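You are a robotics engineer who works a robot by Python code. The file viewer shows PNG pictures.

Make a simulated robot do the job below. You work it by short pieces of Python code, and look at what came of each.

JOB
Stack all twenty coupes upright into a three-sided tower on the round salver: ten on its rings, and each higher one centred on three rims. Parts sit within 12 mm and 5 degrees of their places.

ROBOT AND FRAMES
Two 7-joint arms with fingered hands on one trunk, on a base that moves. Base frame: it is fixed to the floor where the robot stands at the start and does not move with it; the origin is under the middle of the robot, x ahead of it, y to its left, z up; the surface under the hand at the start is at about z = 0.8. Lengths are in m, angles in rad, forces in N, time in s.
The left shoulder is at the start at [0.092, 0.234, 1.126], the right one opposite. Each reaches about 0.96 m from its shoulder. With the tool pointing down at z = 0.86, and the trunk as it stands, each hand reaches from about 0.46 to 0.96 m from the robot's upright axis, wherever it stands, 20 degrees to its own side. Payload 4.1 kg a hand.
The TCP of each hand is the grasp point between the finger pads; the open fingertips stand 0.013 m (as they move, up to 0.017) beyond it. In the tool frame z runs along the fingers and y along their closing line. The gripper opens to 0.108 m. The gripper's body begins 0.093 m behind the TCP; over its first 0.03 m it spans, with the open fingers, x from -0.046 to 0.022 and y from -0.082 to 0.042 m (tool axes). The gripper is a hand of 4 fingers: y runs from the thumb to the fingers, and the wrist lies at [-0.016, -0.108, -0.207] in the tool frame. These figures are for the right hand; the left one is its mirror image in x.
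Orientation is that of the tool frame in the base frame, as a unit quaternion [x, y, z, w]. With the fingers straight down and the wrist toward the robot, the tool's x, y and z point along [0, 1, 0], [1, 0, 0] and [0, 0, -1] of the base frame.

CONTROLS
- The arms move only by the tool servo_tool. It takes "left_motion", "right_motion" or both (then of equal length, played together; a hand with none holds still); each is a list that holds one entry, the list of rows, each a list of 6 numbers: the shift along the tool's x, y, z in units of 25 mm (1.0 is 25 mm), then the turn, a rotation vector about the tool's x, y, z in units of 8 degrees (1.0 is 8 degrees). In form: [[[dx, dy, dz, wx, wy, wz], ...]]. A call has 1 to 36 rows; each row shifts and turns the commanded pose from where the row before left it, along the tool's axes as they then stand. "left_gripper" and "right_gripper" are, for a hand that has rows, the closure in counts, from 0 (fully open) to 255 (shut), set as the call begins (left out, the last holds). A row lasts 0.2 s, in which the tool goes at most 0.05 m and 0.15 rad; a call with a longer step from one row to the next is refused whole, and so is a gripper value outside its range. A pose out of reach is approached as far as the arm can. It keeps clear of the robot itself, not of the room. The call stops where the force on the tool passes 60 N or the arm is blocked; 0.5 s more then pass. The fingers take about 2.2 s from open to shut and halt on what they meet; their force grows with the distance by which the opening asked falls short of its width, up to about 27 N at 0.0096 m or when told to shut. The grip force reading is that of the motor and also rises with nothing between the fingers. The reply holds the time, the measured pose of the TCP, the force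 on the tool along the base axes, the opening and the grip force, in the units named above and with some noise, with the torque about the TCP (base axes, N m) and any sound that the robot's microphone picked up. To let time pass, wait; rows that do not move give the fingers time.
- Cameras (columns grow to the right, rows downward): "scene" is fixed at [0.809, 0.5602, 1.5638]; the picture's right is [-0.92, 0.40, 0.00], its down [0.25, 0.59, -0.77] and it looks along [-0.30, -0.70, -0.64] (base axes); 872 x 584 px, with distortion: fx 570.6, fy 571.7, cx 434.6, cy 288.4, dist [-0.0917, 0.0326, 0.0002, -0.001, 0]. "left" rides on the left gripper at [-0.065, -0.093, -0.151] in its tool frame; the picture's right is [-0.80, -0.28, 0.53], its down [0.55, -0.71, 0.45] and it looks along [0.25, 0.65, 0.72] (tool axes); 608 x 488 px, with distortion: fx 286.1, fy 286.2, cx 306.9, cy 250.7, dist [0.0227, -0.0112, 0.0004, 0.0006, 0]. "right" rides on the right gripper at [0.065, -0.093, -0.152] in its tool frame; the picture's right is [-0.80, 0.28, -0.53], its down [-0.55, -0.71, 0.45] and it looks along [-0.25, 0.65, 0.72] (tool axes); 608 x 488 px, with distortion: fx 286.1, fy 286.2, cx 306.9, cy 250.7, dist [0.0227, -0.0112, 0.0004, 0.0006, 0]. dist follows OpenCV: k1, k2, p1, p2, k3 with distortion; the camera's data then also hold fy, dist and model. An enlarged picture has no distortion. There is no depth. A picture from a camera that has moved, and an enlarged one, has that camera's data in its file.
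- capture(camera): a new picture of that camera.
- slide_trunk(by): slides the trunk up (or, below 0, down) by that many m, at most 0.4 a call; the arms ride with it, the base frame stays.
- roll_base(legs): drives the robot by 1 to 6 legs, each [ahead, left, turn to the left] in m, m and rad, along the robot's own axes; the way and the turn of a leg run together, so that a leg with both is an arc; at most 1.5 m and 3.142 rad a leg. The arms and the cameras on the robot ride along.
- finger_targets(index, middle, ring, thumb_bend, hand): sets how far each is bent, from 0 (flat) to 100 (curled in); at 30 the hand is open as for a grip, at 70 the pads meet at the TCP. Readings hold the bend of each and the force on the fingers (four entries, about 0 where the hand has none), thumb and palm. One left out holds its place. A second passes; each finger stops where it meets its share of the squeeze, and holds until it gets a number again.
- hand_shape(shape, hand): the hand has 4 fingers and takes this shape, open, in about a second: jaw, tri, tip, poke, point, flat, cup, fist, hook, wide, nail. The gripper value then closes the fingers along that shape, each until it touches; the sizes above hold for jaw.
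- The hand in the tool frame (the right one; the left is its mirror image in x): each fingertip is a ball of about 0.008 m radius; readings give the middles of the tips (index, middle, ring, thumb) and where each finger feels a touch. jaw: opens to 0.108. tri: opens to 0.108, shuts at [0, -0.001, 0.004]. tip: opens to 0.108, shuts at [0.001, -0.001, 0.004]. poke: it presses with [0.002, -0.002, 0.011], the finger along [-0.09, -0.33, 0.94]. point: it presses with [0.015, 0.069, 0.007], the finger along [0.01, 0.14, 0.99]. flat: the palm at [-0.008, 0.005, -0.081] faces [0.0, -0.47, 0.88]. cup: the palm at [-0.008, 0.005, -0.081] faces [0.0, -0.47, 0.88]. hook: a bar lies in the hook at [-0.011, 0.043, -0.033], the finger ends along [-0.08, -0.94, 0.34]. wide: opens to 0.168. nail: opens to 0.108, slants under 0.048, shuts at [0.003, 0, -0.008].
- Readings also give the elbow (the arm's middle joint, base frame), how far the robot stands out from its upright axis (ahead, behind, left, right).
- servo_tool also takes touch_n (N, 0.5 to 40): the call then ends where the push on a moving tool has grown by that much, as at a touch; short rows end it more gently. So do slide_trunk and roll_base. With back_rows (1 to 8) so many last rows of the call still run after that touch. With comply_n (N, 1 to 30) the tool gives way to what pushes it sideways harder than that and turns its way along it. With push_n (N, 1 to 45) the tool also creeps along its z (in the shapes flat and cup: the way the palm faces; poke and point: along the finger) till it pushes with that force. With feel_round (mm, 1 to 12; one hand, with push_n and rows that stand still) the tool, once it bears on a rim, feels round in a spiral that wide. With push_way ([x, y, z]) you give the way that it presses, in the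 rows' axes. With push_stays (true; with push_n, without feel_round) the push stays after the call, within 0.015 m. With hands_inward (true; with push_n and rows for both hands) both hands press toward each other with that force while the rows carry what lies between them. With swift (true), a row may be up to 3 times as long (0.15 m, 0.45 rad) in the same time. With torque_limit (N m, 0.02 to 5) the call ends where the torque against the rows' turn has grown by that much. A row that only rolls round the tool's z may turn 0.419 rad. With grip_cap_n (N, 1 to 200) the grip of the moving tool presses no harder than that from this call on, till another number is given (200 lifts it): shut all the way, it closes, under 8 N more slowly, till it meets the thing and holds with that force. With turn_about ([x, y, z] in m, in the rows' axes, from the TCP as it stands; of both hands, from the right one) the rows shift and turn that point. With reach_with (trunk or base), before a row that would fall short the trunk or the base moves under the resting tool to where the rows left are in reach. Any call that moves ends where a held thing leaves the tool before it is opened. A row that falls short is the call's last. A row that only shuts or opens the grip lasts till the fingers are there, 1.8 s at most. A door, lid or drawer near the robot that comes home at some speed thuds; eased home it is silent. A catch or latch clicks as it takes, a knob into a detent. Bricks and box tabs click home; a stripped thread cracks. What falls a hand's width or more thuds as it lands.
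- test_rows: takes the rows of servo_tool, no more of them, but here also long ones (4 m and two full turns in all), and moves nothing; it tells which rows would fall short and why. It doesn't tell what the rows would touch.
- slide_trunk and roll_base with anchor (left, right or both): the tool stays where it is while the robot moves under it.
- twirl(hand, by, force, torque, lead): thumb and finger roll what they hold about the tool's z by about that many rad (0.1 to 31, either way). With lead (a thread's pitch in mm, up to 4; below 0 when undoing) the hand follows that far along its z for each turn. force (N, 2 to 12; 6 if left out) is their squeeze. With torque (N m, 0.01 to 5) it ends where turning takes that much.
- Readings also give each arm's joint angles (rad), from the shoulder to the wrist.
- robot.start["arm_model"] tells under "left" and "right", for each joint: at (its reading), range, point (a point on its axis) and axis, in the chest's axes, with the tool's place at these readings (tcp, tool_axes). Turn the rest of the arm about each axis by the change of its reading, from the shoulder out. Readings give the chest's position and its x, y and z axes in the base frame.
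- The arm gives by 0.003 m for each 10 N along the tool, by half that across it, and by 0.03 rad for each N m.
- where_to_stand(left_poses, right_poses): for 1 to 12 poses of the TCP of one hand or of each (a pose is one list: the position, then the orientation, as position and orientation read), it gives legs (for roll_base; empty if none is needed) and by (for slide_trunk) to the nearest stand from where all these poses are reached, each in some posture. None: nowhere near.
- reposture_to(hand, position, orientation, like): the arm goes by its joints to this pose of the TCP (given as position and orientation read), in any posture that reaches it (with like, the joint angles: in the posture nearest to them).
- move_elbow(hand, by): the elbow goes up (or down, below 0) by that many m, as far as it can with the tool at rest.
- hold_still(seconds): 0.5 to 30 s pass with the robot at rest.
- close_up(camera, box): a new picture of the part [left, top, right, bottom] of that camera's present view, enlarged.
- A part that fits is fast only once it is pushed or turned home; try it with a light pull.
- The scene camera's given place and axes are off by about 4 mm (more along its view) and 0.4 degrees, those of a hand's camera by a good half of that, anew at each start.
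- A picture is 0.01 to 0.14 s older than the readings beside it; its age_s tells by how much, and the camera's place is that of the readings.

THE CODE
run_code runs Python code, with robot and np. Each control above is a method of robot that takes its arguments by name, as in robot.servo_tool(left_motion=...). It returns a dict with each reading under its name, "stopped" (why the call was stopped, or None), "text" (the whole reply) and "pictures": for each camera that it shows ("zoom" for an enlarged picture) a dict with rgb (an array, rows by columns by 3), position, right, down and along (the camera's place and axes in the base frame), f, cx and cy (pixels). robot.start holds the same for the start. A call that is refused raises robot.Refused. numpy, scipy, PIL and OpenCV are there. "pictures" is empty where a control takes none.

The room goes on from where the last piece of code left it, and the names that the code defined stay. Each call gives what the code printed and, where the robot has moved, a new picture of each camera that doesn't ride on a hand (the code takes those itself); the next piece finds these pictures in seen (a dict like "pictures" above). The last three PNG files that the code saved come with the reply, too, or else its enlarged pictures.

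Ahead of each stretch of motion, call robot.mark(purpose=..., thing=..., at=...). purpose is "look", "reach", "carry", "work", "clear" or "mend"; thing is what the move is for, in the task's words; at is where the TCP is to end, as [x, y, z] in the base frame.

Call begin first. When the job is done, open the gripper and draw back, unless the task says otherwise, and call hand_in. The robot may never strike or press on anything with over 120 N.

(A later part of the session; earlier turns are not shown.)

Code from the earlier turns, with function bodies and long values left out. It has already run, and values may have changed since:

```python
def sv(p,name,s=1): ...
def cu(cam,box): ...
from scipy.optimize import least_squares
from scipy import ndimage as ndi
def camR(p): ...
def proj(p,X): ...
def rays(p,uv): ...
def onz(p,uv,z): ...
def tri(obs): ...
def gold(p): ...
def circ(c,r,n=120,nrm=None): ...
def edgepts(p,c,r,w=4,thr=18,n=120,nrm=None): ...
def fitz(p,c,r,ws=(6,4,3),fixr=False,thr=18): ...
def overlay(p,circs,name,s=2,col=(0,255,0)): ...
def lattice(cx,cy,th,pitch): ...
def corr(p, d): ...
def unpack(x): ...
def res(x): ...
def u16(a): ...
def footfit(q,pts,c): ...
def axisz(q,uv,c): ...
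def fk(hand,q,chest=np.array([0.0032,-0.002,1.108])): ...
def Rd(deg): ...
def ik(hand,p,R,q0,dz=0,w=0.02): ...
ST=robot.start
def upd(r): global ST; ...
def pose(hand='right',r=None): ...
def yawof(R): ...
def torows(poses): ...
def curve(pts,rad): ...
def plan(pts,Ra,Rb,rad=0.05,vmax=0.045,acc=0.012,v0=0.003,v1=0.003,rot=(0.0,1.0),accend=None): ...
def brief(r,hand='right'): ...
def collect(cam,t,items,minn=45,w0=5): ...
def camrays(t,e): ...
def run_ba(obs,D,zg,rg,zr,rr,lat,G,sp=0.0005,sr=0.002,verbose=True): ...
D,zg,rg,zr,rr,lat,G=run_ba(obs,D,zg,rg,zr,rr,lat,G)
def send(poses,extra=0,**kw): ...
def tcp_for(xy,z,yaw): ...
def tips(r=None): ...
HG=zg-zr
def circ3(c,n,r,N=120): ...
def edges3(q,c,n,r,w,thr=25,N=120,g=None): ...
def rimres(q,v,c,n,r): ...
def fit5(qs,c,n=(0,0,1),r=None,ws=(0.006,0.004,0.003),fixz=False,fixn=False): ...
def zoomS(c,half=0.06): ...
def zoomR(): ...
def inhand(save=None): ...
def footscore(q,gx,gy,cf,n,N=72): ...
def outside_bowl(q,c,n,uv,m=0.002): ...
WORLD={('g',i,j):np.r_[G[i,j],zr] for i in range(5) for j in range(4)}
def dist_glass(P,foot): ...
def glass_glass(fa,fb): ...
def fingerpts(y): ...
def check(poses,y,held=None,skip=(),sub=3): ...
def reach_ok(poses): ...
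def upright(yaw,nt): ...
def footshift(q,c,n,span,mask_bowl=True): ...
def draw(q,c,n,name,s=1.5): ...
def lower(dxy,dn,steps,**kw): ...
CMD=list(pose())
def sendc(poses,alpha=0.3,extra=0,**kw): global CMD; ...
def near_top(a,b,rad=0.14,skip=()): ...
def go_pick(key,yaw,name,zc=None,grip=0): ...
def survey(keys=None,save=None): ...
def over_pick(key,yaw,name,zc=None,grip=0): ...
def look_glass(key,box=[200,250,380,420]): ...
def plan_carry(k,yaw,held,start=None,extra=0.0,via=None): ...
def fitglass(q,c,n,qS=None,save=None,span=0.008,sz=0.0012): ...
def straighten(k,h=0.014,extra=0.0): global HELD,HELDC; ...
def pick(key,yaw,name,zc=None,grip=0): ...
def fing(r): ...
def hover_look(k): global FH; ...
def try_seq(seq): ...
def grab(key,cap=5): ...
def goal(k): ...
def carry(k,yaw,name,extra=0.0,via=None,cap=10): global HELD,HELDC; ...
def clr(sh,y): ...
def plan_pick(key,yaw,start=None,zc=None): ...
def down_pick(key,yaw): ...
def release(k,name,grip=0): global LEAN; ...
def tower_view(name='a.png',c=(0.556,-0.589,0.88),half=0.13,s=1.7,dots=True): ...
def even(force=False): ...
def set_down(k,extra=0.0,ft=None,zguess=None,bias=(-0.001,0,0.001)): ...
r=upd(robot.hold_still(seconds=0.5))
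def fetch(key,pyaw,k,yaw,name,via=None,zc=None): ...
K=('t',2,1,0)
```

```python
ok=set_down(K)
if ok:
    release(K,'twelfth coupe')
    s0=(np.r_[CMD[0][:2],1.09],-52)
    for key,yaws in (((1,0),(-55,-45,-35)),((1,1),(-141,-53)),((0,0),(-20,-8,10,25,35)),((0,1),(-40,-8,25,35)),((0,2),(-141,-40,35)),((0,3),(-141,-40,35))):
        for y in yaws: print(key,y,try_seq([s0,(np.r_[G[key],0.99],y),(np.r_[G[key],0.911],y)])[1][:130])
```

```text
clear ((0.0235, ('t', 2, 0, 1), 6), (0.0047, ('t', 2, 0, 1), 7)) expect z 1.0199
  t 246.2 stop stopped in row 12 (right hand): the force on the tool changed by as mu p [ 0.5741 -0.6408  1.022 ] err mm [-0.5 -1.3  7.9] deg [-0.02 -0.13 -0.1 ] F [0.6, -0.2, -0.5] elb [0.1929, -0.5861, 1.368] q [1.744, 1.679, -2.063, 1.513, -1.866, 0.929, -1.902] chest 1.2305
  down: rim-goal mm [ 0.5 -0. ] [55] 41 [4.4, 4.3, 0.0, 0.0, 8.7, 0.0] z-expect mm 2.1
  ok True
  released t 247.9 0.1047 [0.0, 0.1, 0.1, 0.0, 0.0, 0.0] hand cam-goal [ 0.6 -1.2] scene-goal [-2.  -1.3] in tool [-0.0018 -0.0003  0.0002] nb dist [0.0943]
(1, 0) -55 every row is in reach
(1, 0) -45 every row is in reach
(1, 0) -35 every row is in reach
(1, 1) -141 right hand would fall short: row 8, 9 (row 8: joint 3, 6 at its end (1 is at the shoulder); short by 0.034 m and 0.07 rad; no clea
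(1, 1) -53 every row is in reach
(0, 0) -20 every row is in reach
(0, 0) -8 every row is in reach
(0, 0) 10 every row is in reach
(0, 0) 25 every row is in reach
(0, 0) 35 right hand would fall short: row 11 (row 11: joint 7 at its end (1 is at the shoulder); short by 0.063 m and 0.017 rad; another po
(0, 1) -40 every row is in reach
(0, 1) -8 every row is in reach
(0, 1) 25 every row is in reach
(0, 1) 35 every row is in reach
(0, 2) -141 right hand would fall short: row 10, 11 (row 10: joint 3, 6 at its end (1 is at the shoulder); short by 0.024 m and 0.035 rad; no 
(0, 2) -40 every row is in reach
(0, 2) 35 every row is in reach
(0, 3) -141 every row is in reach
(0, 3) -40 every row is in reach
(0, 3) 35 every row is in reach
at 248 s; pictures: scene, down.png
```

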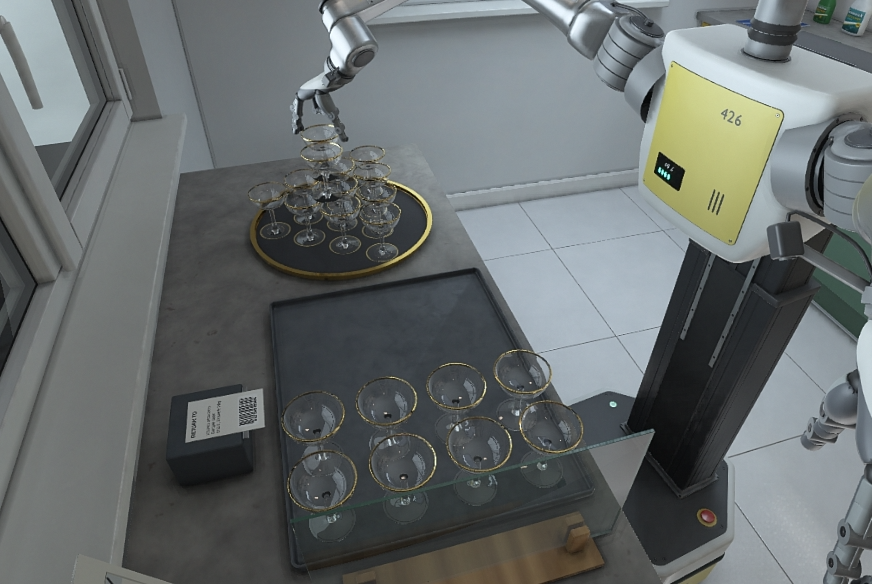

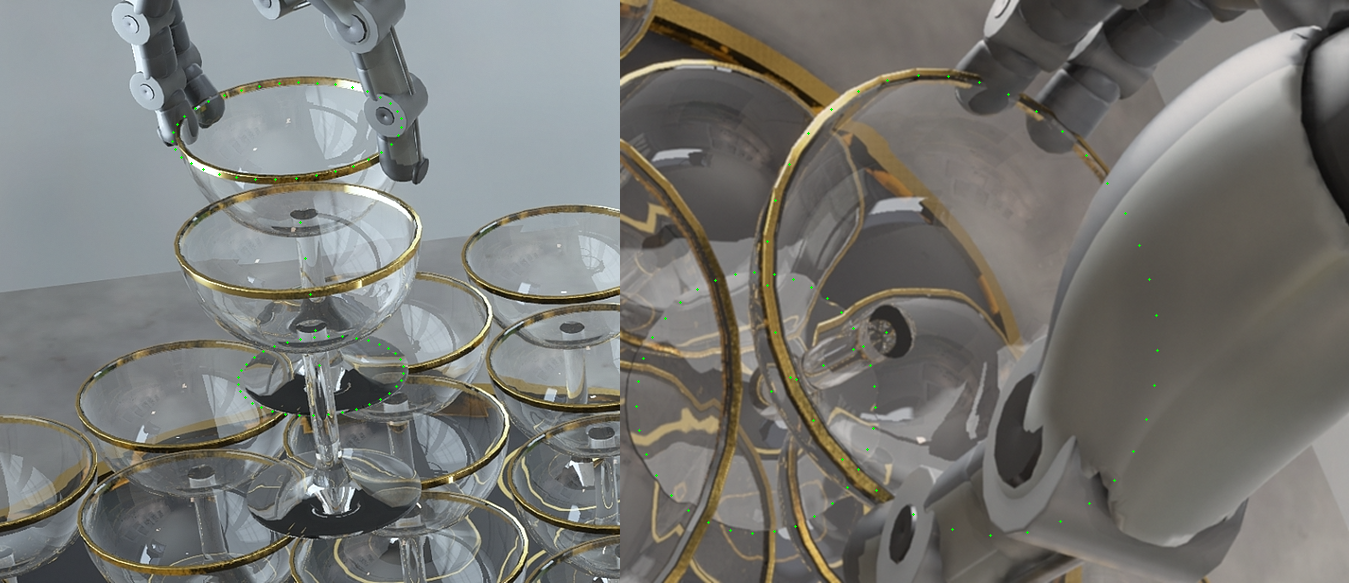

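```python
K=('t',2,0,0); f=fetch(('g',1,0),-48,K,-93,'thirteenth coupe',via=(0.72,-0.53))
```

```text
pick ('g', 1, 0) rows 25 transit (0.0333, ('t', 2, 0, 1), 3)
  t 254.0 stop  p [0.769  0.0321 0.9457] err mm [-0.7 -0.2 -1.8] deg [-0.11 -0.04 -0.16] F [0.9, 0.2, -0.2] elb [0.4595, -0.1247, 1.2596] q [1.684, 0.117, -1.784, 0.59, -1.756, 1.375, -1.424] chest 1.2303
  seen vs map mm [ 1.2 -0.7 -0.6] [75] 75
  t 256.0 stop  p [0.7707 0.0328 0.9104] err mm [ 0.4  0.8 -1.1] deg [-0.11 -0.04 -0.16] F [-0.5, 0.5, 0.0] elb [0.461, -0.1171, 1.233] q [1.63, 0.075, -1.798, 0.527, -1.773, 1.337, -1.429] chest 1.2303
  glass in tool [-0.0035  0.0011 -0.0037] tilt [-0.22  0.11] vs map [ 1.3 -0.7 -0.1] 1.86 55 clear (0.0157, ('g', 1, 1), 6) 0.1047
   257.3 [32.0, 39.0, 95.0, 41.0] [0.1, 1.8, 0.0, 0.0, 2.0, 0.0] 4.7 0.0876 [[0.0097, 0.0557, 0.0051], [-0.0084, 0.05, 0.0043], [-0.0274, -0.0074, -0.0599], [-0.0048, -0.0485, 0.0026]]
   258.2 [33.0, 38.0, 97.0, 41.0] [0.0, 3.4, 0.1, 0.1, 3.4, 0.1] 4.1 0.0885 [[0.0081, 0.0569, 0.0048], [-0.0084, 0.05, 0.0043], [-0.0273, -0.0079, -0.064], [-0.0048, -0.0456, 0.0031]]
   258.9 [37.0, 38.0, 95.0, 40.0] [0.0, 0.3, 0.0, 0.1, 0.6, 0.1] 0.1 0.0846 [[0.0084, 0.0514, 0.0043], [-0.0099, 0.0507, 0.0043], [-0.027, -0.0075, -0.0603], [-0.0059, -0.0474, 0.003]]
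  held [-0.0029  0.0035  0.1014] tilt [-0.22 -0.18]
carry ('t', 2, 0, 0) rows 28 ((0.0639, ('t', 2, 0, 1), 18), (0.0387, ('g', 1, 1), 0), np.float64(1.072), 0.09)
  t 266.3 stop  p [ 0.6683 -0.6091  1.0505] err mm [ 1.9  0.1 -1. ] deg [-0.34  0.12  0.14] F [0.0, 0.5, -1.7] elb [0.3337, -0.5118, 1.348] q [1.665, 1.265, -1.918, 1.026, -1.735, 1.421, -1.431] chest 1.2294
  hover: rim in tool [-0.0004  0.0017 -0.0039] foot in tool [0.0014 0.0013 0.1012] tilt [-0.88  0.21] [-0.13  0.37] score 1.7 8e-05 foot-goal mm [ 9.1  0.8 33.3] [4.9, 5.3, 0.0, 0.0, 9.6, 0.1]
at 266 s; pictures: scene, hover.png
```

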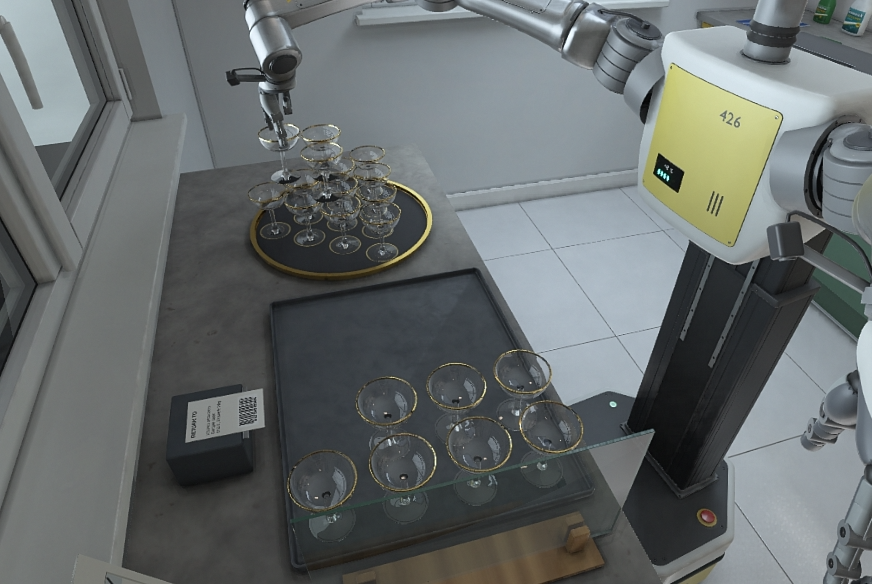

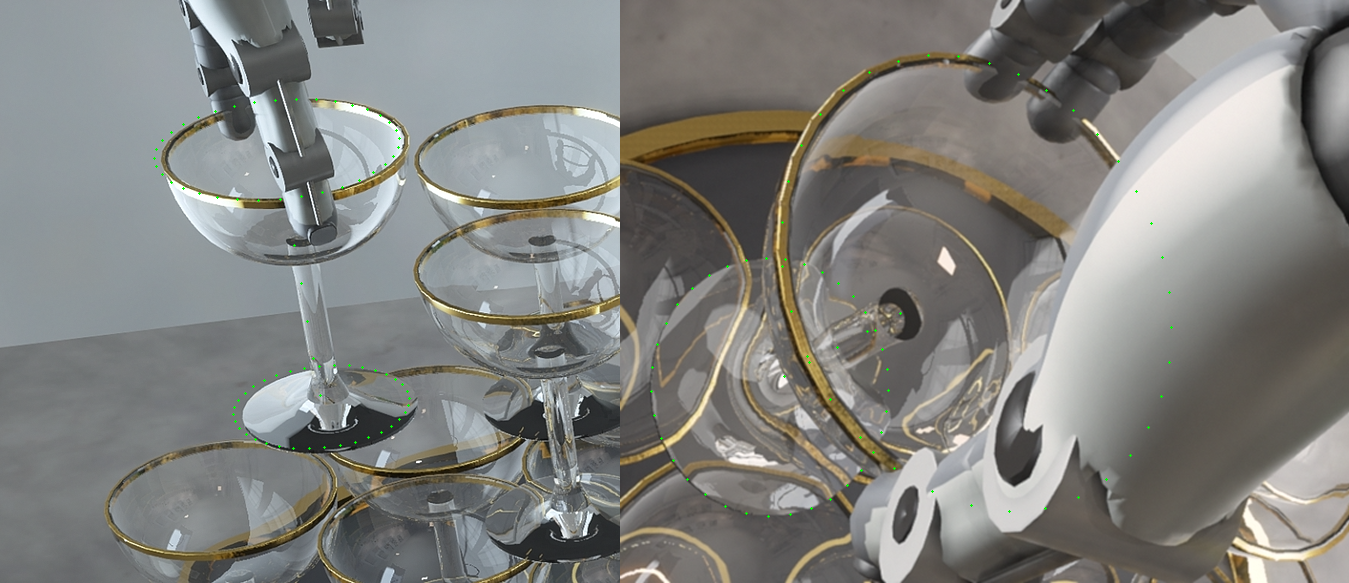

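```python
def scene_bias():
    f=FH; qS=zoomS(f['c'],0.06); v=f['c']-qS['position']; v/=np.linalg.norm(v); e1=np.cross(v,[0,0,1.]); e1/=np.linalg.norm(e1); e2=np.array([0,0,1.]); x=np.zeros(2)
    g_=ndi.gaussian_filter(gold(qS),0.8)
    for w in (0.006,0.004,0.003):
        c=f['c']+x[0]*e1+x[1]*e2; V=rays(qS,edges3(qS,c,f['n'],rg,w*qS['f']/np.linalg.norm(c-qS['position']),g=g_))
        x=least_squares(lambda x: rimres(qS,V,f['c']+x[0]*e1+x[1]*e2,f['n'],rg),x,loss='soft_l1',f_scale=0.001,x_scale=0.001).x
    x=np.clip(x,-0.003,0.003); p,R=pose(); b=R.T@(x[0]*e1*0.8+x[1]*e2*0.5); print('  scene shift mm (sideways, up)',(x*1000).round(1),len(V),'bias',b); return b
ok=set_down(K,bias=scene_bias())
if ok: release(K,'thirteenth coupe')
```

```text
scene shift mm (sideways, up) [ 3.  -1.4] 91 bias [-0.0024 -0.0002  0.0007]
  clear ((0.0156, ('t', 2, 0, 1), 5), (0.004, ('t', 2, 0, 1), 7)) expect z 1.0177
  t 268.8 stop stopped in row 10 (right hand): the force on the tool changed by as mu p [ 0.6634 -0.6107  1.0203] err mm [ 0.6 -0.1  8.4] deg [ 0.26 -0.01 -0.02] F [-0.6, -0.4, -0.7] elb [0.3389, -0.5123, 1.3412] q [1.632, 1.25, -1.957, 1.026, -1.71, 1.372, -1.408] chest 1.2271
  down: rim-goal mm [ 0.4 -3. ] [49] 45 [4.9, 5.1, 0.1, 0.0, 9.6, 0.1] z-expect mm 2.6
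  ok True
  released t 270.3 0.1045 [0.1, 0.0, 0.0, 0.1, 0.0, 0.1] hand cam-goal [ 0.7 -3.1] scene-goal [-0.1 -3.2] in tool [-0.0021  0.0044 -0.0012] nb dist [0.0945, 0.0932]
at 270 s; pictures: scene, down.png
```

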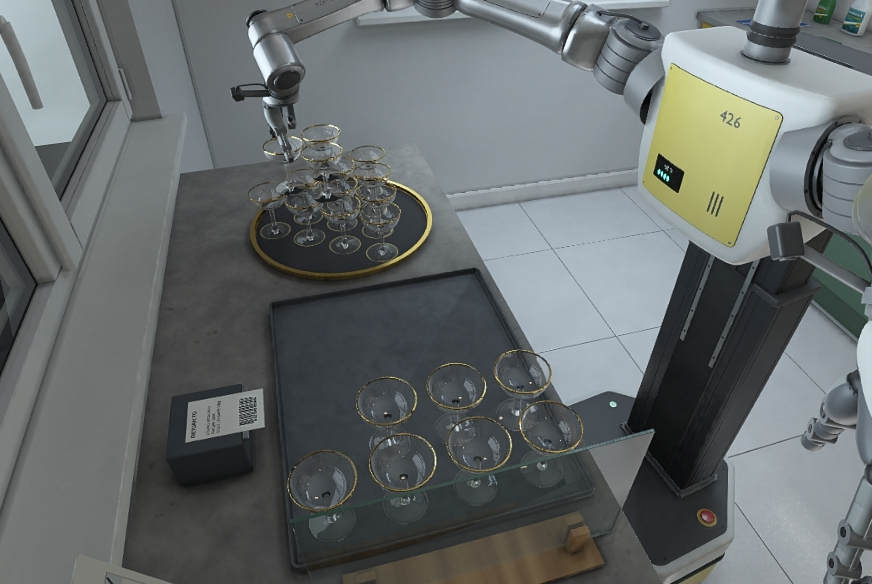

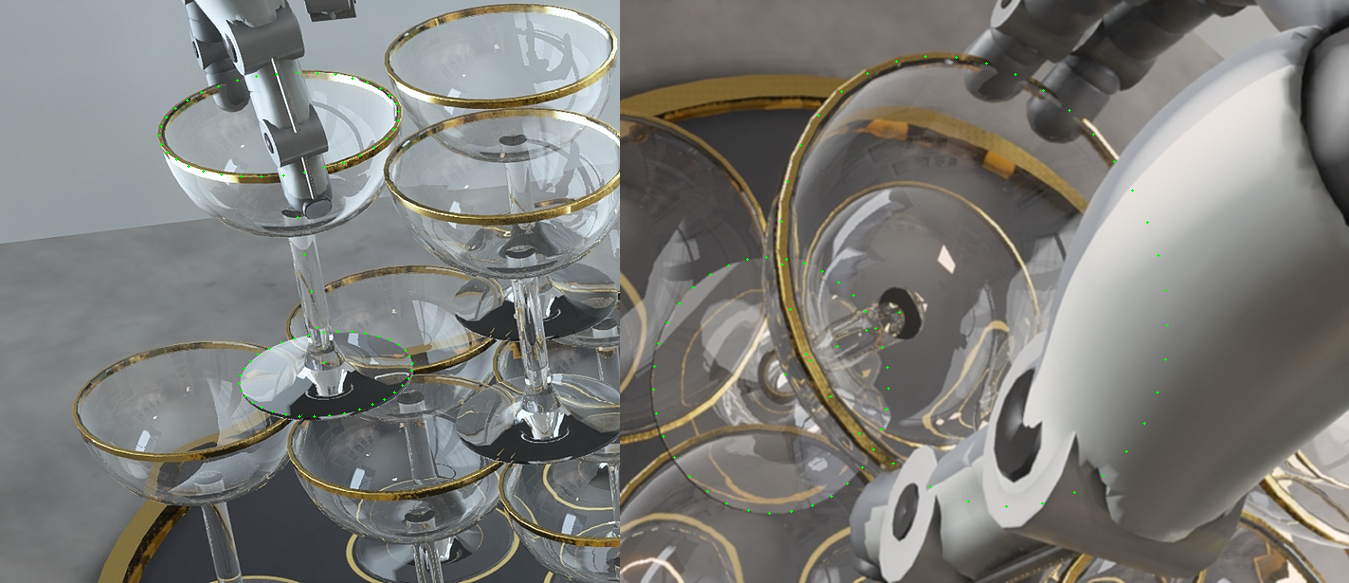

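```python
c=WORLD[K]+[0,0,HG]; qR=zoomR(); qS=zoomS(c)
print(c,fit5([qS,qR],c,fixn=True,ws=(0.004,0.003,0.0025)))
print(fit5([qR],c,fixn=True,ws=(0.004,0.003,0.0025)))
print(fitglass(qR,c,[0,0,1],sz=0.004,span=0.004))
tower_view(c=(0.6,-0.59,0.96),half=0.12)
```

```text
[ 0.6606 -0.615   1.0212] {'c': array([ 0.6606, -0.615 ,  1.0211]), 'n': array([ 0., -0.,  1.]), 'N': [89, 56], 'inl': 76, 'med': 0.0004428356983349341, 'tilt': array([ 0., -0.])}
{'c': array([ 0.6612, -0.6139,  1.0235]), 'n': array([-0.,  0.,  1.]), 'N': [57], 'inl': 49, 'med': 9.227691522900594e-05, 'tilt': array([-0.,  0.])}
{'c': array([ 0.6612, -0.6141,  1.0232]), 'n': array([-0.0022,  0.0029,  1.    ]), 'foot': array([ 0.6614, -0.6144,  0.918 ]), 'score': 1.96, 'nR': 59, 'rimmed': 9e-05, 'tilt': array([-0.13,  0.17]), 'tilt_rim': array([-0.12,  0.16])}
at 270 s; pictures: a.png
```

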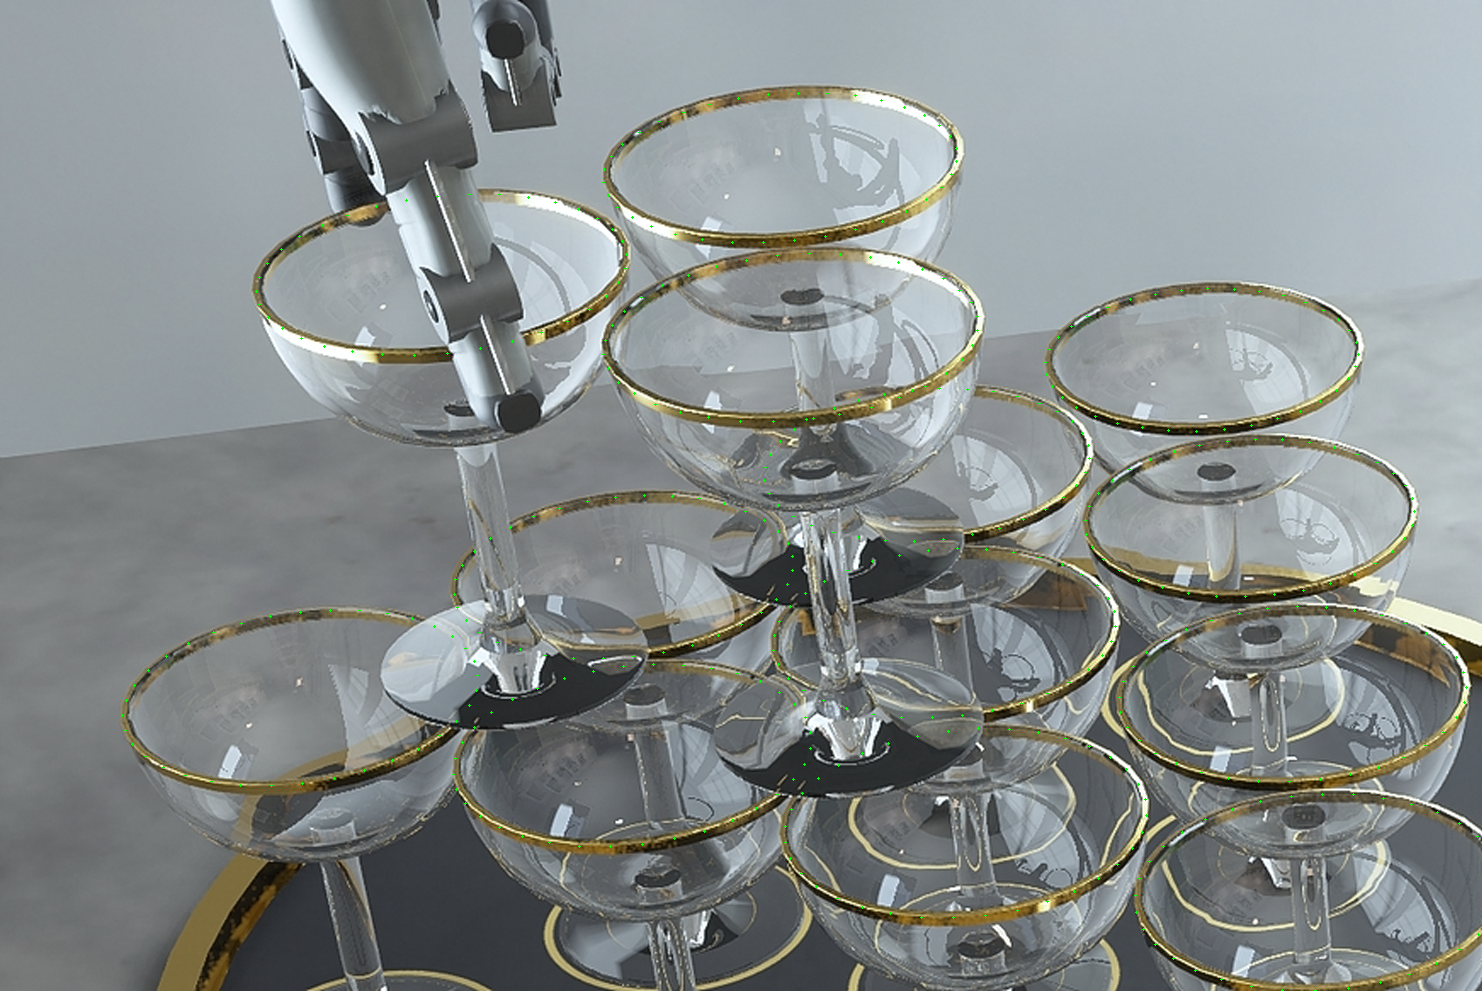

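```python
ZOFF={1:0,2:0.002,3:0.003,4:0.004}
_sd=set_down
def set_down2(k,extra=0.0):
    b=scene_bias(); return _sd(k,extra=extra,bias=b+np.array([0,0,2*ZOFF[k[1]]]))
K=('t',2,1,1); f=fetch(('g',1,1),-58,K,-102,'fourteenth coupe',via=(0.48,-0.45))
```

```text
pick ('g', 1, 1) rows 25 transit (0.0354, ('t', 2, 0, 0), 1)
  t 276.2 stop  p [0.6665 0.0474 0.9489] err mm [1.3 1.  1.4] deg [ 0.22  0.06 -0.09] F [0.1, 0.1, 1.3] elb [0.467, -0.1521, 1.2913] q [1.749, 0.208, -1.765, 1.023, -1.719, 1.564, -0.969] chest 1.2276
  seen vs map mm [ 0.7 -0.3 -0.2] [81] 81
  t 278.3 stop  p [0.6671 0.0465 0.9126] err mm [1.6 0.2 1.1] deg [ 0.22  0.06 -0.09] F [-0.2, 0.3, 0.0] elb [0.4654, -0.1473, 1.2679] q [1.698, 0.173, -1.787, 0.986, -1.745, 1.527, -0.955] chest 1.2276
  glass in tool [-0.003  -0.0008 -0.0019] tilt [-0.09 -0.03] vs map [1.5 0.8 0.3] 1.48 59 clear (0.0207, ('g', 0, 1), 6) 0.1045
   279.8 [41.0, 40.0, 96.0, 36.0] [1.2, 1.5, 0.1, 0.0, 2.9, 0.0] 4.9 0.0852 [[0.01, 0.0472, 0.0044], [-0.0097, 0.0489, 0.004], [-0.027, -0.0065, -0.0619], [-0.0071, -0.05, 0.0029]]
  held [-0.0018 -0.0009  0.1019] tilt [-0.14  0.21]
carry ('t', 2, 1, 1) rows 28 ((0.0614, ('t', 2, 1, 0), 18), (0.0334, ('g', 1, 2), 0), np.float64(1.072), 0.09)
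  t 287.1 stop  p [ 0.5017 -0.5785  1.0522] err mm [ 1.4 -0.   0.3] deg [0.   0.   0.18] F [-0.1, 0.0, -0.7] elb [0.2114, -0.5742, 1.3763] q [1.82, 1.627, -2.0, 1.677, -1.803, 1.609, -1.028] chest 1.2246
  hover: rim in tool [-0.0017 -0.0012 -0.0007] foot in tool [-0.0018 -0.0005  0.1044] tilt [0.15 0.37] [-0.17 -0.49] score 1.28 9e-05 foot-goal mm [-1.7  0.2 31.7] [4.7, 5.3, 0.0, 0.0, 10.1, 0.0]
at 287 s; pictures: scene, hover.png
```

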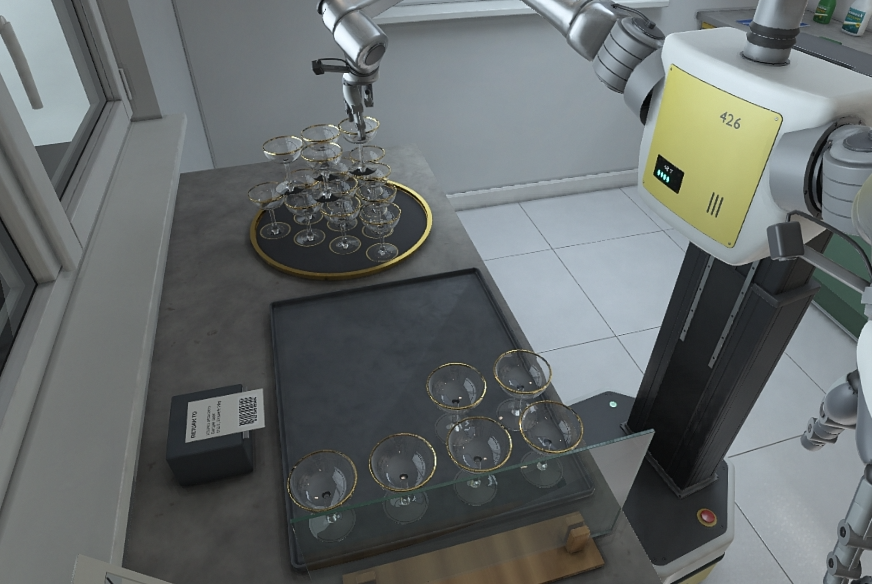

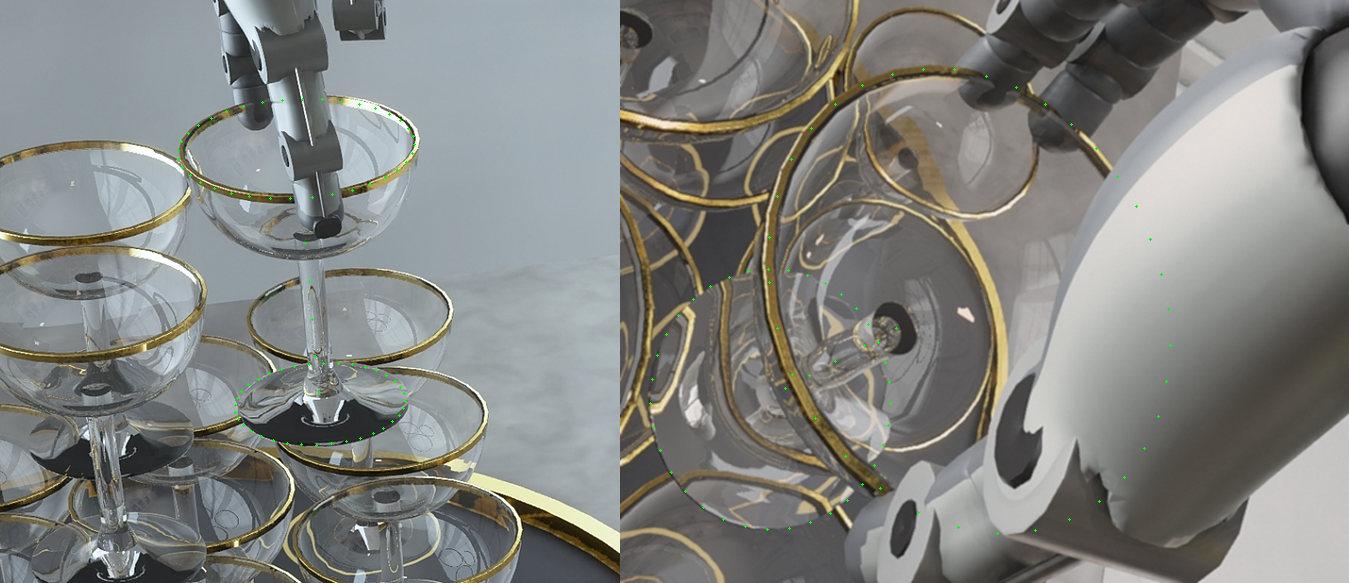

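```python
ok=set_down2(K)
if ok:
    release(K,'fourteenth coupe')
    K=('t',2,2,0); f=fetch(('g',1,2),-58,K,-47,'fifteenth coupe',via=(0.385,-0.6))
```

```text
scene shift mm (sideways, up) [1.3 0. ] 79 bias [-0.001  -0.0001 -0.    ]
  clear ((0.0159, ('t', 2, 1, 0), 4), (0.0062, ('t', 2, 1, 0), 6)) expect z 1.0212
  t 290.0 stop stopped in row 12 (right hand): the force on the tool changed by as mu p [ 0.5052 -0.5799  1.0208] err mm [ 1.1 -0.4  5.4] deg [ 0.15 -0.05  0.13] F [-0.4, 0.3, -1.2] elb [0.2221, -0.5731, 1.3654] q [1.752, 1.599, -2.005, 1.662, -1.808, 1.541, -0.995] chest 1.2246
  down: rim-goal mm [ 0.8 -0.6] [52] 47 [4.4, 5.0, 0.0, 0.0, 9.5, 0.0] z-expect mm -0.4
  ok True
  released t 291.6 0.1048 [0.0, 0.0, 0.0, 0.0, 0.0, 0.1] hand cam-goal [0.7 0.1] scene-goal [-0.1 -1.7] in tool [-0.0032 -0.0014 -0.0007] nb dist [0.0948, 0.0937]
pick ('g', 1, 2) rows 24 transit (0.0352, ('t', 2, 1, 1), 2)
  t 297.6 stop  p [0.5614 0.0598 0.9481] err mm [ 1.  -1.1  0.6] deg [-0.03  0.11  0.16] F [-1.0, 0.5, 0.5] elb [0.4627, -0.1565, 1.3084] q [1.784, 0.232, -1.731, 1.374, -1.693, 1.649, -0.661] chest 1.2282
  seen vs map mm [ 1.  -0.  -0.2] [83] 83
  t 299.7 stop  p [0.5608 0.0604 0.9102] err mm [-0.1 -0.5 -1.3] deg [-0.03  0.11  0.16] F [0.2, -0.3, -0.4] elb [0.4638, -0.1473, 1.2804] q [1.731, 0.194, -1.765, 1.339, -1.73, 1.616, -0.644] chest 1.2282
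  glass in tool [-0.0029  0.0008 -0.0026] tilt [-0.1   0.31] vs map [ 0.9 -1.1 -1.3] 1.34 59 clear (0.0205, ('g', 0, 2), 6) 0.1049
   301.0 [31.0, 39.0, 95.0, 40.0] [0.0, 1.4, 0.0, 0.0, 1.6, 0.0] 5.2 0.0881 [[0.0099, 0.0598, 0.003], [-0.0086, 0.0485, 0.0036], [-0.0273, -0.008, -0.06], [-0.0049, -0.0489, 0.0026]]
   301.9 [32.0, 39.0, 97.0, 41.0] [0.0, 3.3, 0.0, 0.0, 3.3, 0.1] 2.5 0.0912 [[0.0094, 0.0589, 0.0043], [-0.0089, 0.0498, 0.0045], [-0.0277, -0.008, -0.0623], [-0.0049, -0.046, 0.0031]]
   302.6 [38.0, 38.0, 95.0, 40.0] [0.1, 0.6, 0.1, 0.0, 0.6, 0.0] 0.0 0.0837 [[0.0091, 0.0514, 0.005], [-0.0092, 0.0503, 0.004], [-0.0271, -0.0088, -0.0603], [-0.0052, -0.0488, 0.0033]]
  held [-0.0022  0.0034  0.1016] tilt [-0.25  0.1 ]
carry ('t', 2, 2, 0) rows 31 ((0.0387, ('t', 2, 1, 1), 16), (0.0339, ('t', 2, 1, 1), 18), np.float64(1.072), 0.09)
  t 310.6 stop  p [ 0.4788 -0.6677  1.0527] err mm [-1.4 -0.3  1. ] deg [ 0.08 -0.21 -0.08] F [0.9, 0.8, -0.9] elb [0.0678, -0.605, 1.3462] q [1.77, 2.014, -1.972, 1.695, -1.852, 0.948, -2.166] chest 1.2254
  hover: rim in tool [-0.0014  0.0025 -0.0032] foot in tool [0.0003 0.001  0.102 ] tilt [-0.35 -1.34] [-0.39 -0.42] score 1.06 0.00011 foot-goal mm [-2.9  1.1 34.7] [4.8, 4.5, 0.0, 0.0, 9.1, 0.1]
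at 311 s; pictures: scene, down.png, hover.png
```

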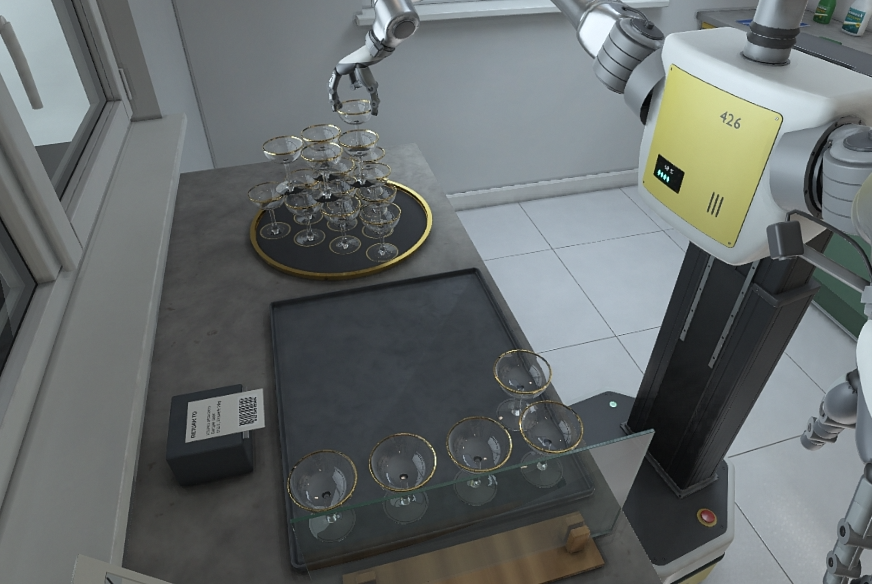

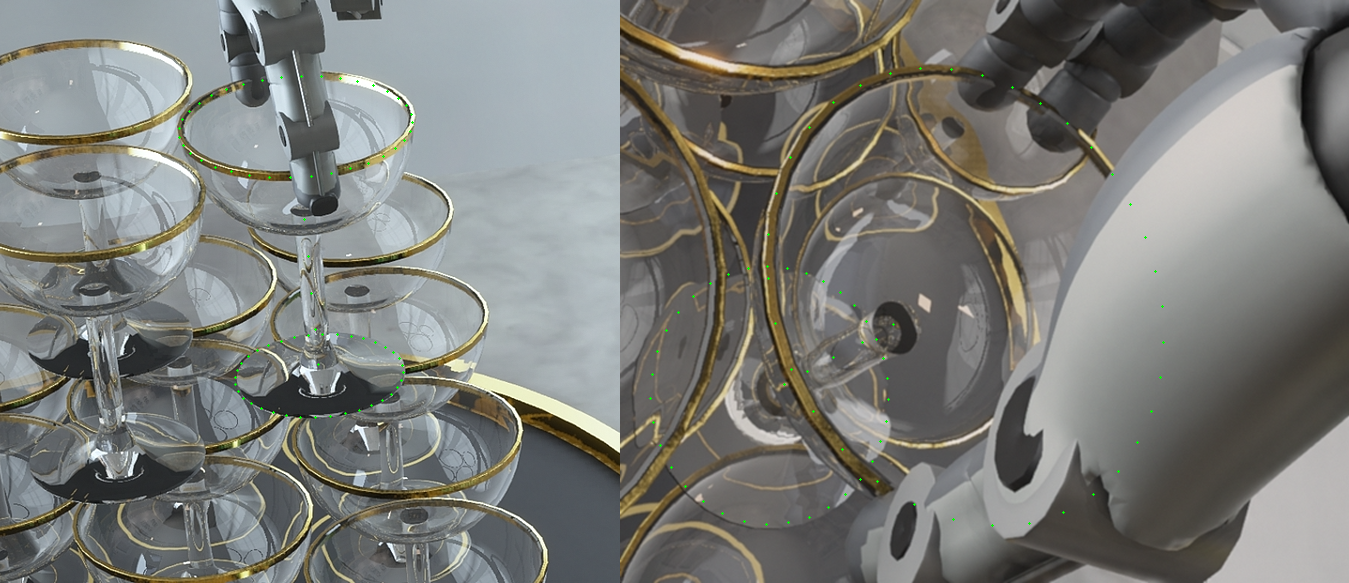

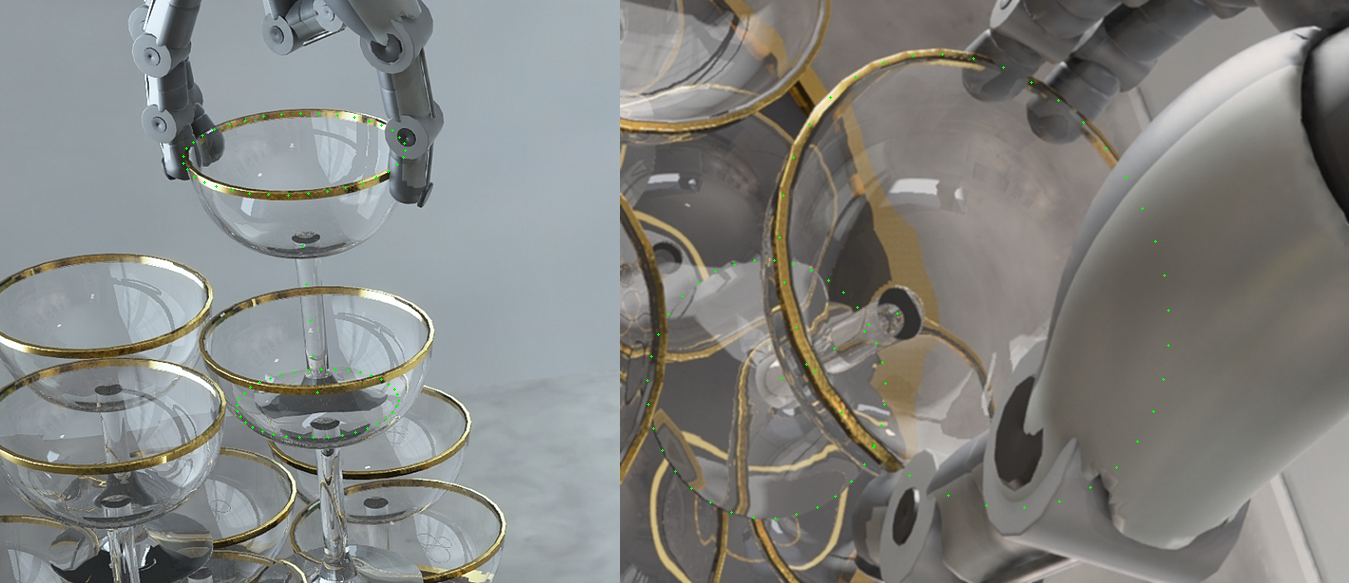

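```python
GC=np.array([-0.003,-0.0015,0])
ok=set_down2(K)
if ok:
    release(K,'fifteenth coupe')
    g=goal(('t',2,0,2))[0]; s0=(np.r_[CMD[0][:2],1.09],-47)
    for py,ty in ((-141,-158),(-135,-150),(-40,10),(-8,10),(-8,15)):
        print(py,ty,try_seq([s0,(np.r_[G[1,3],0.99],py),(np.r_[G[1,3],0.911],py),(np.r_[G[1,3],1.07],py),(np.r_[g[:2],1.07],ty),(np.r_[g[:2],1.015],ty)]))
```

```text
scene shift mm (sideways, up) [ 1.2 -0.1] 74 bias [-0.0005 -0.0008  0.    ]
  clear ((0.0196, ('t', 2, 1, 0), 4), (0.0042, ('t', 2, 1, 0), 6)) expect z 1.0199
  t 313.9 stop stopped in row 14 (right hand): the force on the tool changed by as mu p [ 0.4821 -0.6675  1.0178] err mm [-1.1 -0.5  3.7] deg [-0.02 -0.   -0.06] F [0.5, -0.6, 0.7] elb [0.0859, -0.6039, 1.3509] q [1.707, 1.967, -2.005, 1.698, -1.913, 0.873, -2.072] chest 1.2255
  down: rim-goal mm [-0.1 -0.7] [55] 45 [4.3, 4.7, 0.0, 0.1, 8.9, 0.0] z-expect mm -2.1
  ok True
  released t 315.2 0.1041 [0.1, 0.1, 0.0, 0.0, 0.0, 0.0] hand cam-goal [-0.3 -1.4] scene-goal [-1.9 -3.5] in tool [-0.0019  0.0026 -0.004 ] nb dist [0.0943, 0.0951]
-141 -158 (19, 'every row is in reach')
-135 -150 (19, 'every row is in reach')
-40 10 (19, 'right hand would fall short: row 18, 19 (row 18: joint 7 at its end (1 is at the shoulder); short by 0.023 m and 0.035 rad; another posture of the arm reaches the last pose; with reach_with the robot looks for a place from which the rows are in reach)')
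-8 10 (19, 'right hand would fall short: row 18, 19 (row 18: joint 7 at its end (1 is at the shoulder); short by 0.03 m and 0.017 rad; another posture of the arm reaches the last pose; with reach_with the robot looks for a place from which the rows are in reach)')
-8 15 (19, 'right hand would fall short: row 18, 19 (row 18: joint 7 at its end (1 is at the shoulder); short by 0.056 m and 0.035 rad; another posture of the arm reaches the last pose; with reach_with the robot looks for a place from which the rows are in reach)')
at 315 s; pictures: scene, down.png
```

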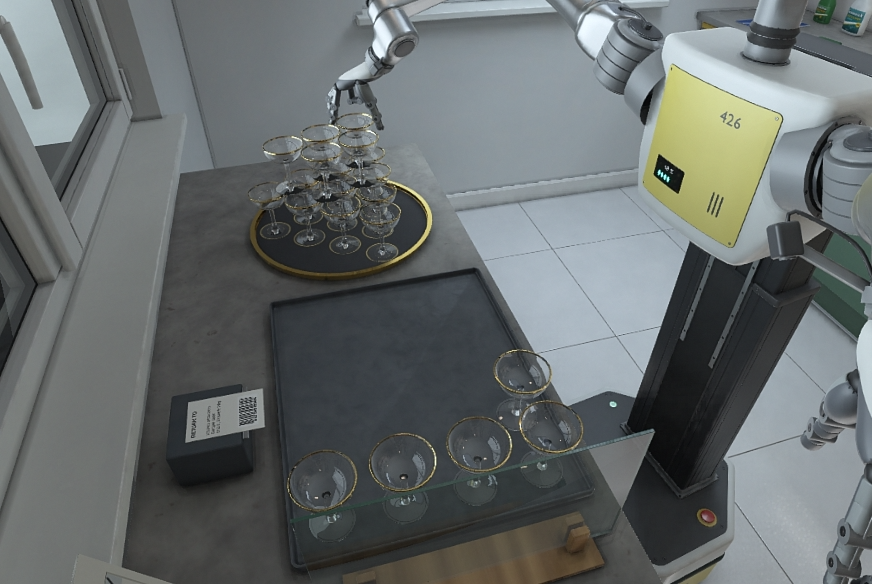

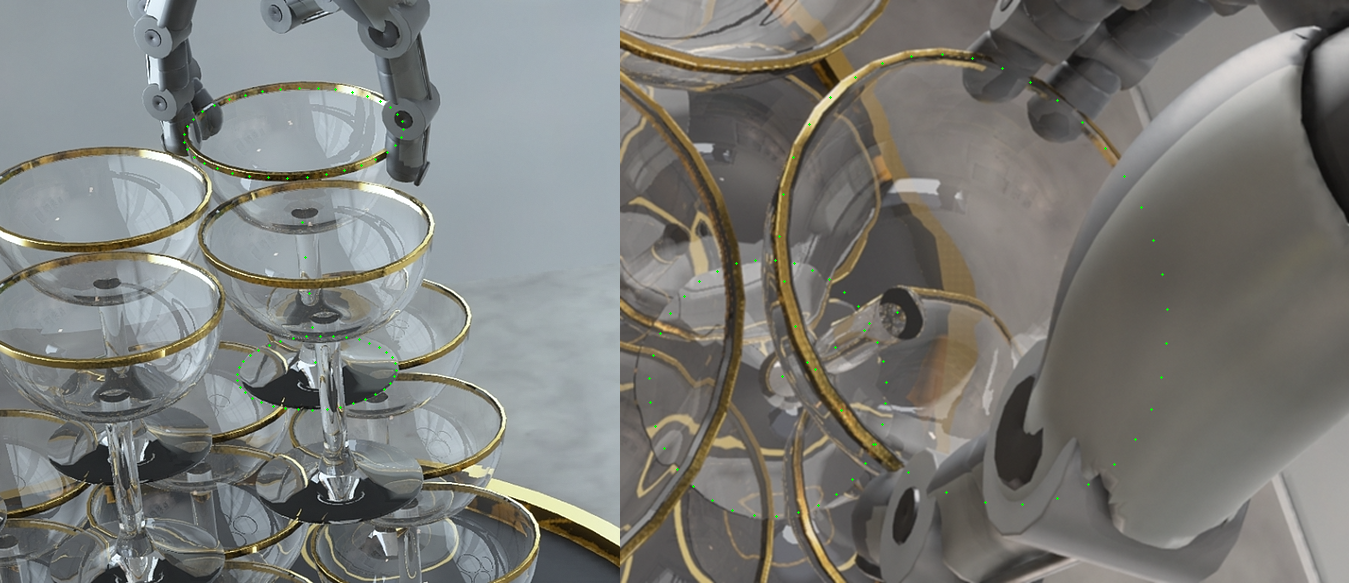

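```python
K=('t',2,0,2); f=fetch(('g',1,3),-141,K,-158,'sixteenth coupe')
```

```text
pick ('g', 1, 3) rows 27 transit (0.0326, ('t', 2, 1, 1), 3)
  t 321.1 stop  p [0.4526 0.0729 0.9472] err mm [-1.2  2.4 -0.3] deg [-0.05 -0.1   0.07] F [1.0, 0.0, 0.4] elb [0.4667, -0.1557, 1.2757] q [1.71, 0.206, -1.784, 1.257, -0.935, 1.656, 0.543] chest 1.2272
  seen vs map mm [ 1.1 -1.3 -0.4] [87] 87
  t 323.8 stop  p [0.4552 0.0695 0.9116] err mm [ 0.8 -0.4  0.1] deg [-0.05 -0.1   0.07] F [-0.6, 0.3, -0.1] elb [0.4673, -0.1536, 1.2525] q [1.658, 0.183, -1.813, 1.225, -0.97, 1.623, 0.524] chest 1.2272
  glass in tool [-0.002   0.0002 -0.0024] tilt [0.21 0.1 ] vs map [ 0.7 -2.9 -0.2] 2.13 63 clear (0.0196, ('g', 0, 3), 6) 0.1041
   325.1 [32.0, 41.0, 95.0, 38.0] [0.0, 1.1, 0.1, 0.1, 1.0, 0.1] 4.9 0.0892 [[0.0092, 0.0552, 0.0046], [-0.0095, 0.0473, 0.0037], [-0.0269, -0.0082, -0.0585], [-0.0062, -0.0511, 0.0024]]
   326.1 [32.0, 40.0, 97.0, 40.0] [0.0, 2.9, 0.0, 0.0, 3.0, 0.0] 3.2 0.0896 [[0.0092, 0.0552, 0.0046], [-0.0104, 0.0495, 0.0045], [-0.0267, -0.0076, -0.0612], [-0.0046, -0.0479, 0.0033]]
   326.8 [34.0, 39.0, 95.0, 40.0] [0.5, 0.5, 0.1, 0.0, 1.0, 0.0] 7.1 0.0886 [[0.0099, 0.0527, 0.006], [-0.009, 0.0503, 0.0035], [-0.0268, -0.0084, -0.059], [-0.0052, -0.049, 0.0028]]
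  held [-0.0017  0.0021  0.1024] tilt [0.15 0.11]
carry ('t', 2, 0, 2) rows 25 ((0.0529, ('t', 2, 1, 1), 16), (0.0424, ('t', 2, 0, 1), 16), np.float64(1.072), 0.09)
  t 333.6 stop  p [ 0.523  -0.4847  1.0526] err mm [-1.6  0.   0.2] deg [0.03 0.25 0.02] F [-0.2, -0.5, -0.8] elb [0.311, -0.5256, 1.36] q [1.705, 1.335, -1.953, 1.347, -1.255, 1.89, -0.185] chest 1.2258
  hover: rim in tool [-0.0021  0.0026 -0.0017] foot in tool [-0.0107  0.0007  0.1031] tilt [ 1.03 -4.77] [-0.   -0.96] score 1.1 0.00016 foot-goal mm [-5.  11.8 33.5] [3.1, 6.6, 0.0, 0.0, 8.7, 0.1]
at 334 s; pictures: scene, hover.png
```

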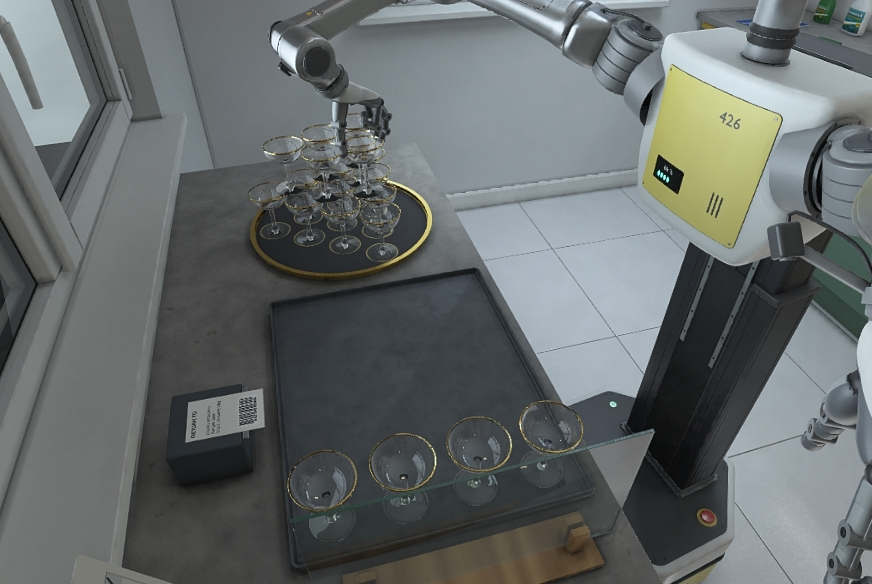

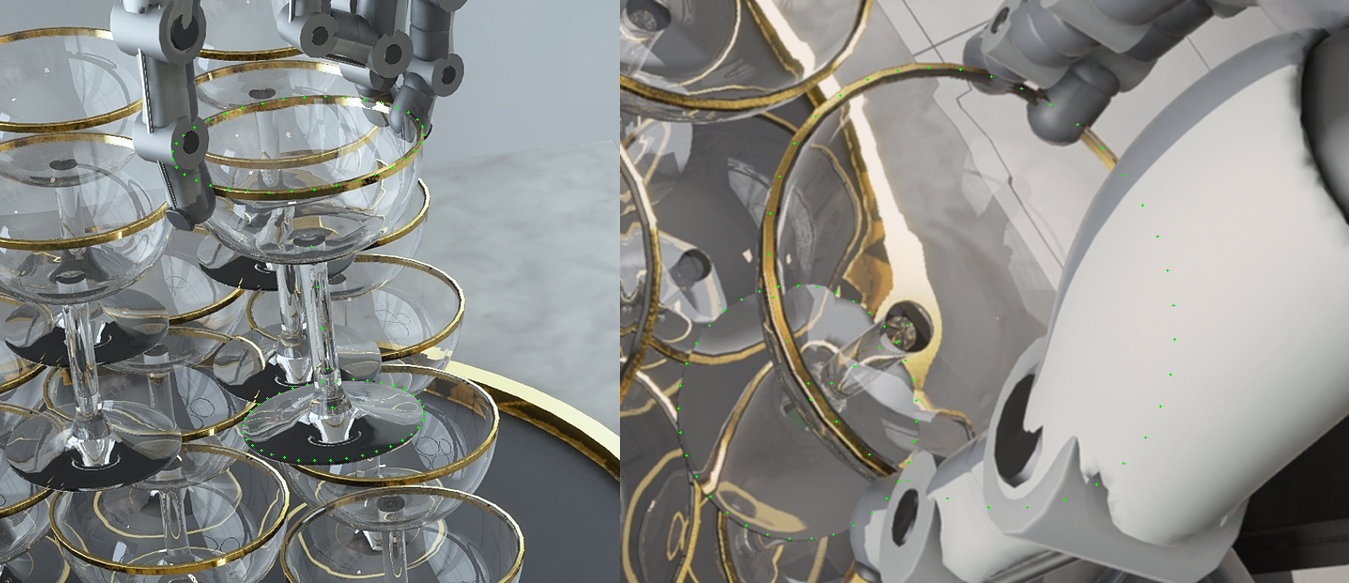

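```python
f=straighten(K,h=0.018,extra=0.001); fing(ST)
```

```text
t 334.7 stop  p [ 0.5244 -0.4861  1.0377] err mm [-1.  -0.6  0.1] deg [ 0.16  0.13 -0.05] F [0.2, 0.7, 0.1] elb [0.3151, -0.5266, 1.3543] q [1.693, 1.311, -1.965, 1.375, -1.302, 1.862, -0.11] chest 1.2258
  hover: rim in tool [-0.0015  0.0044 -0.0007] foot in tool [-0.0061  0.002   0.1043] tilt [-0.91  1.77] [-1.11  4.4 ] score 0.85 0.0004 foot-goal mm [-1.5 -2.7 17.2] [1.0, 7.6, 0.1, 0.1, 8.3, 0.0]
   334.7 [34.0, 39.0, 100.0, 42.0] [1.0, 7.6, 0.1, 0.1, 8.3, 0.0] 10.2 0.0856 [[0.0096, 0.0539, 0.0062], [-0.0079, 0.05, 0.005], [-0.027, -0.0053, -0.0706], [-0.0051, -0.0446, 0.0036]]
at 335 s; pictures: scene, hover.png
```

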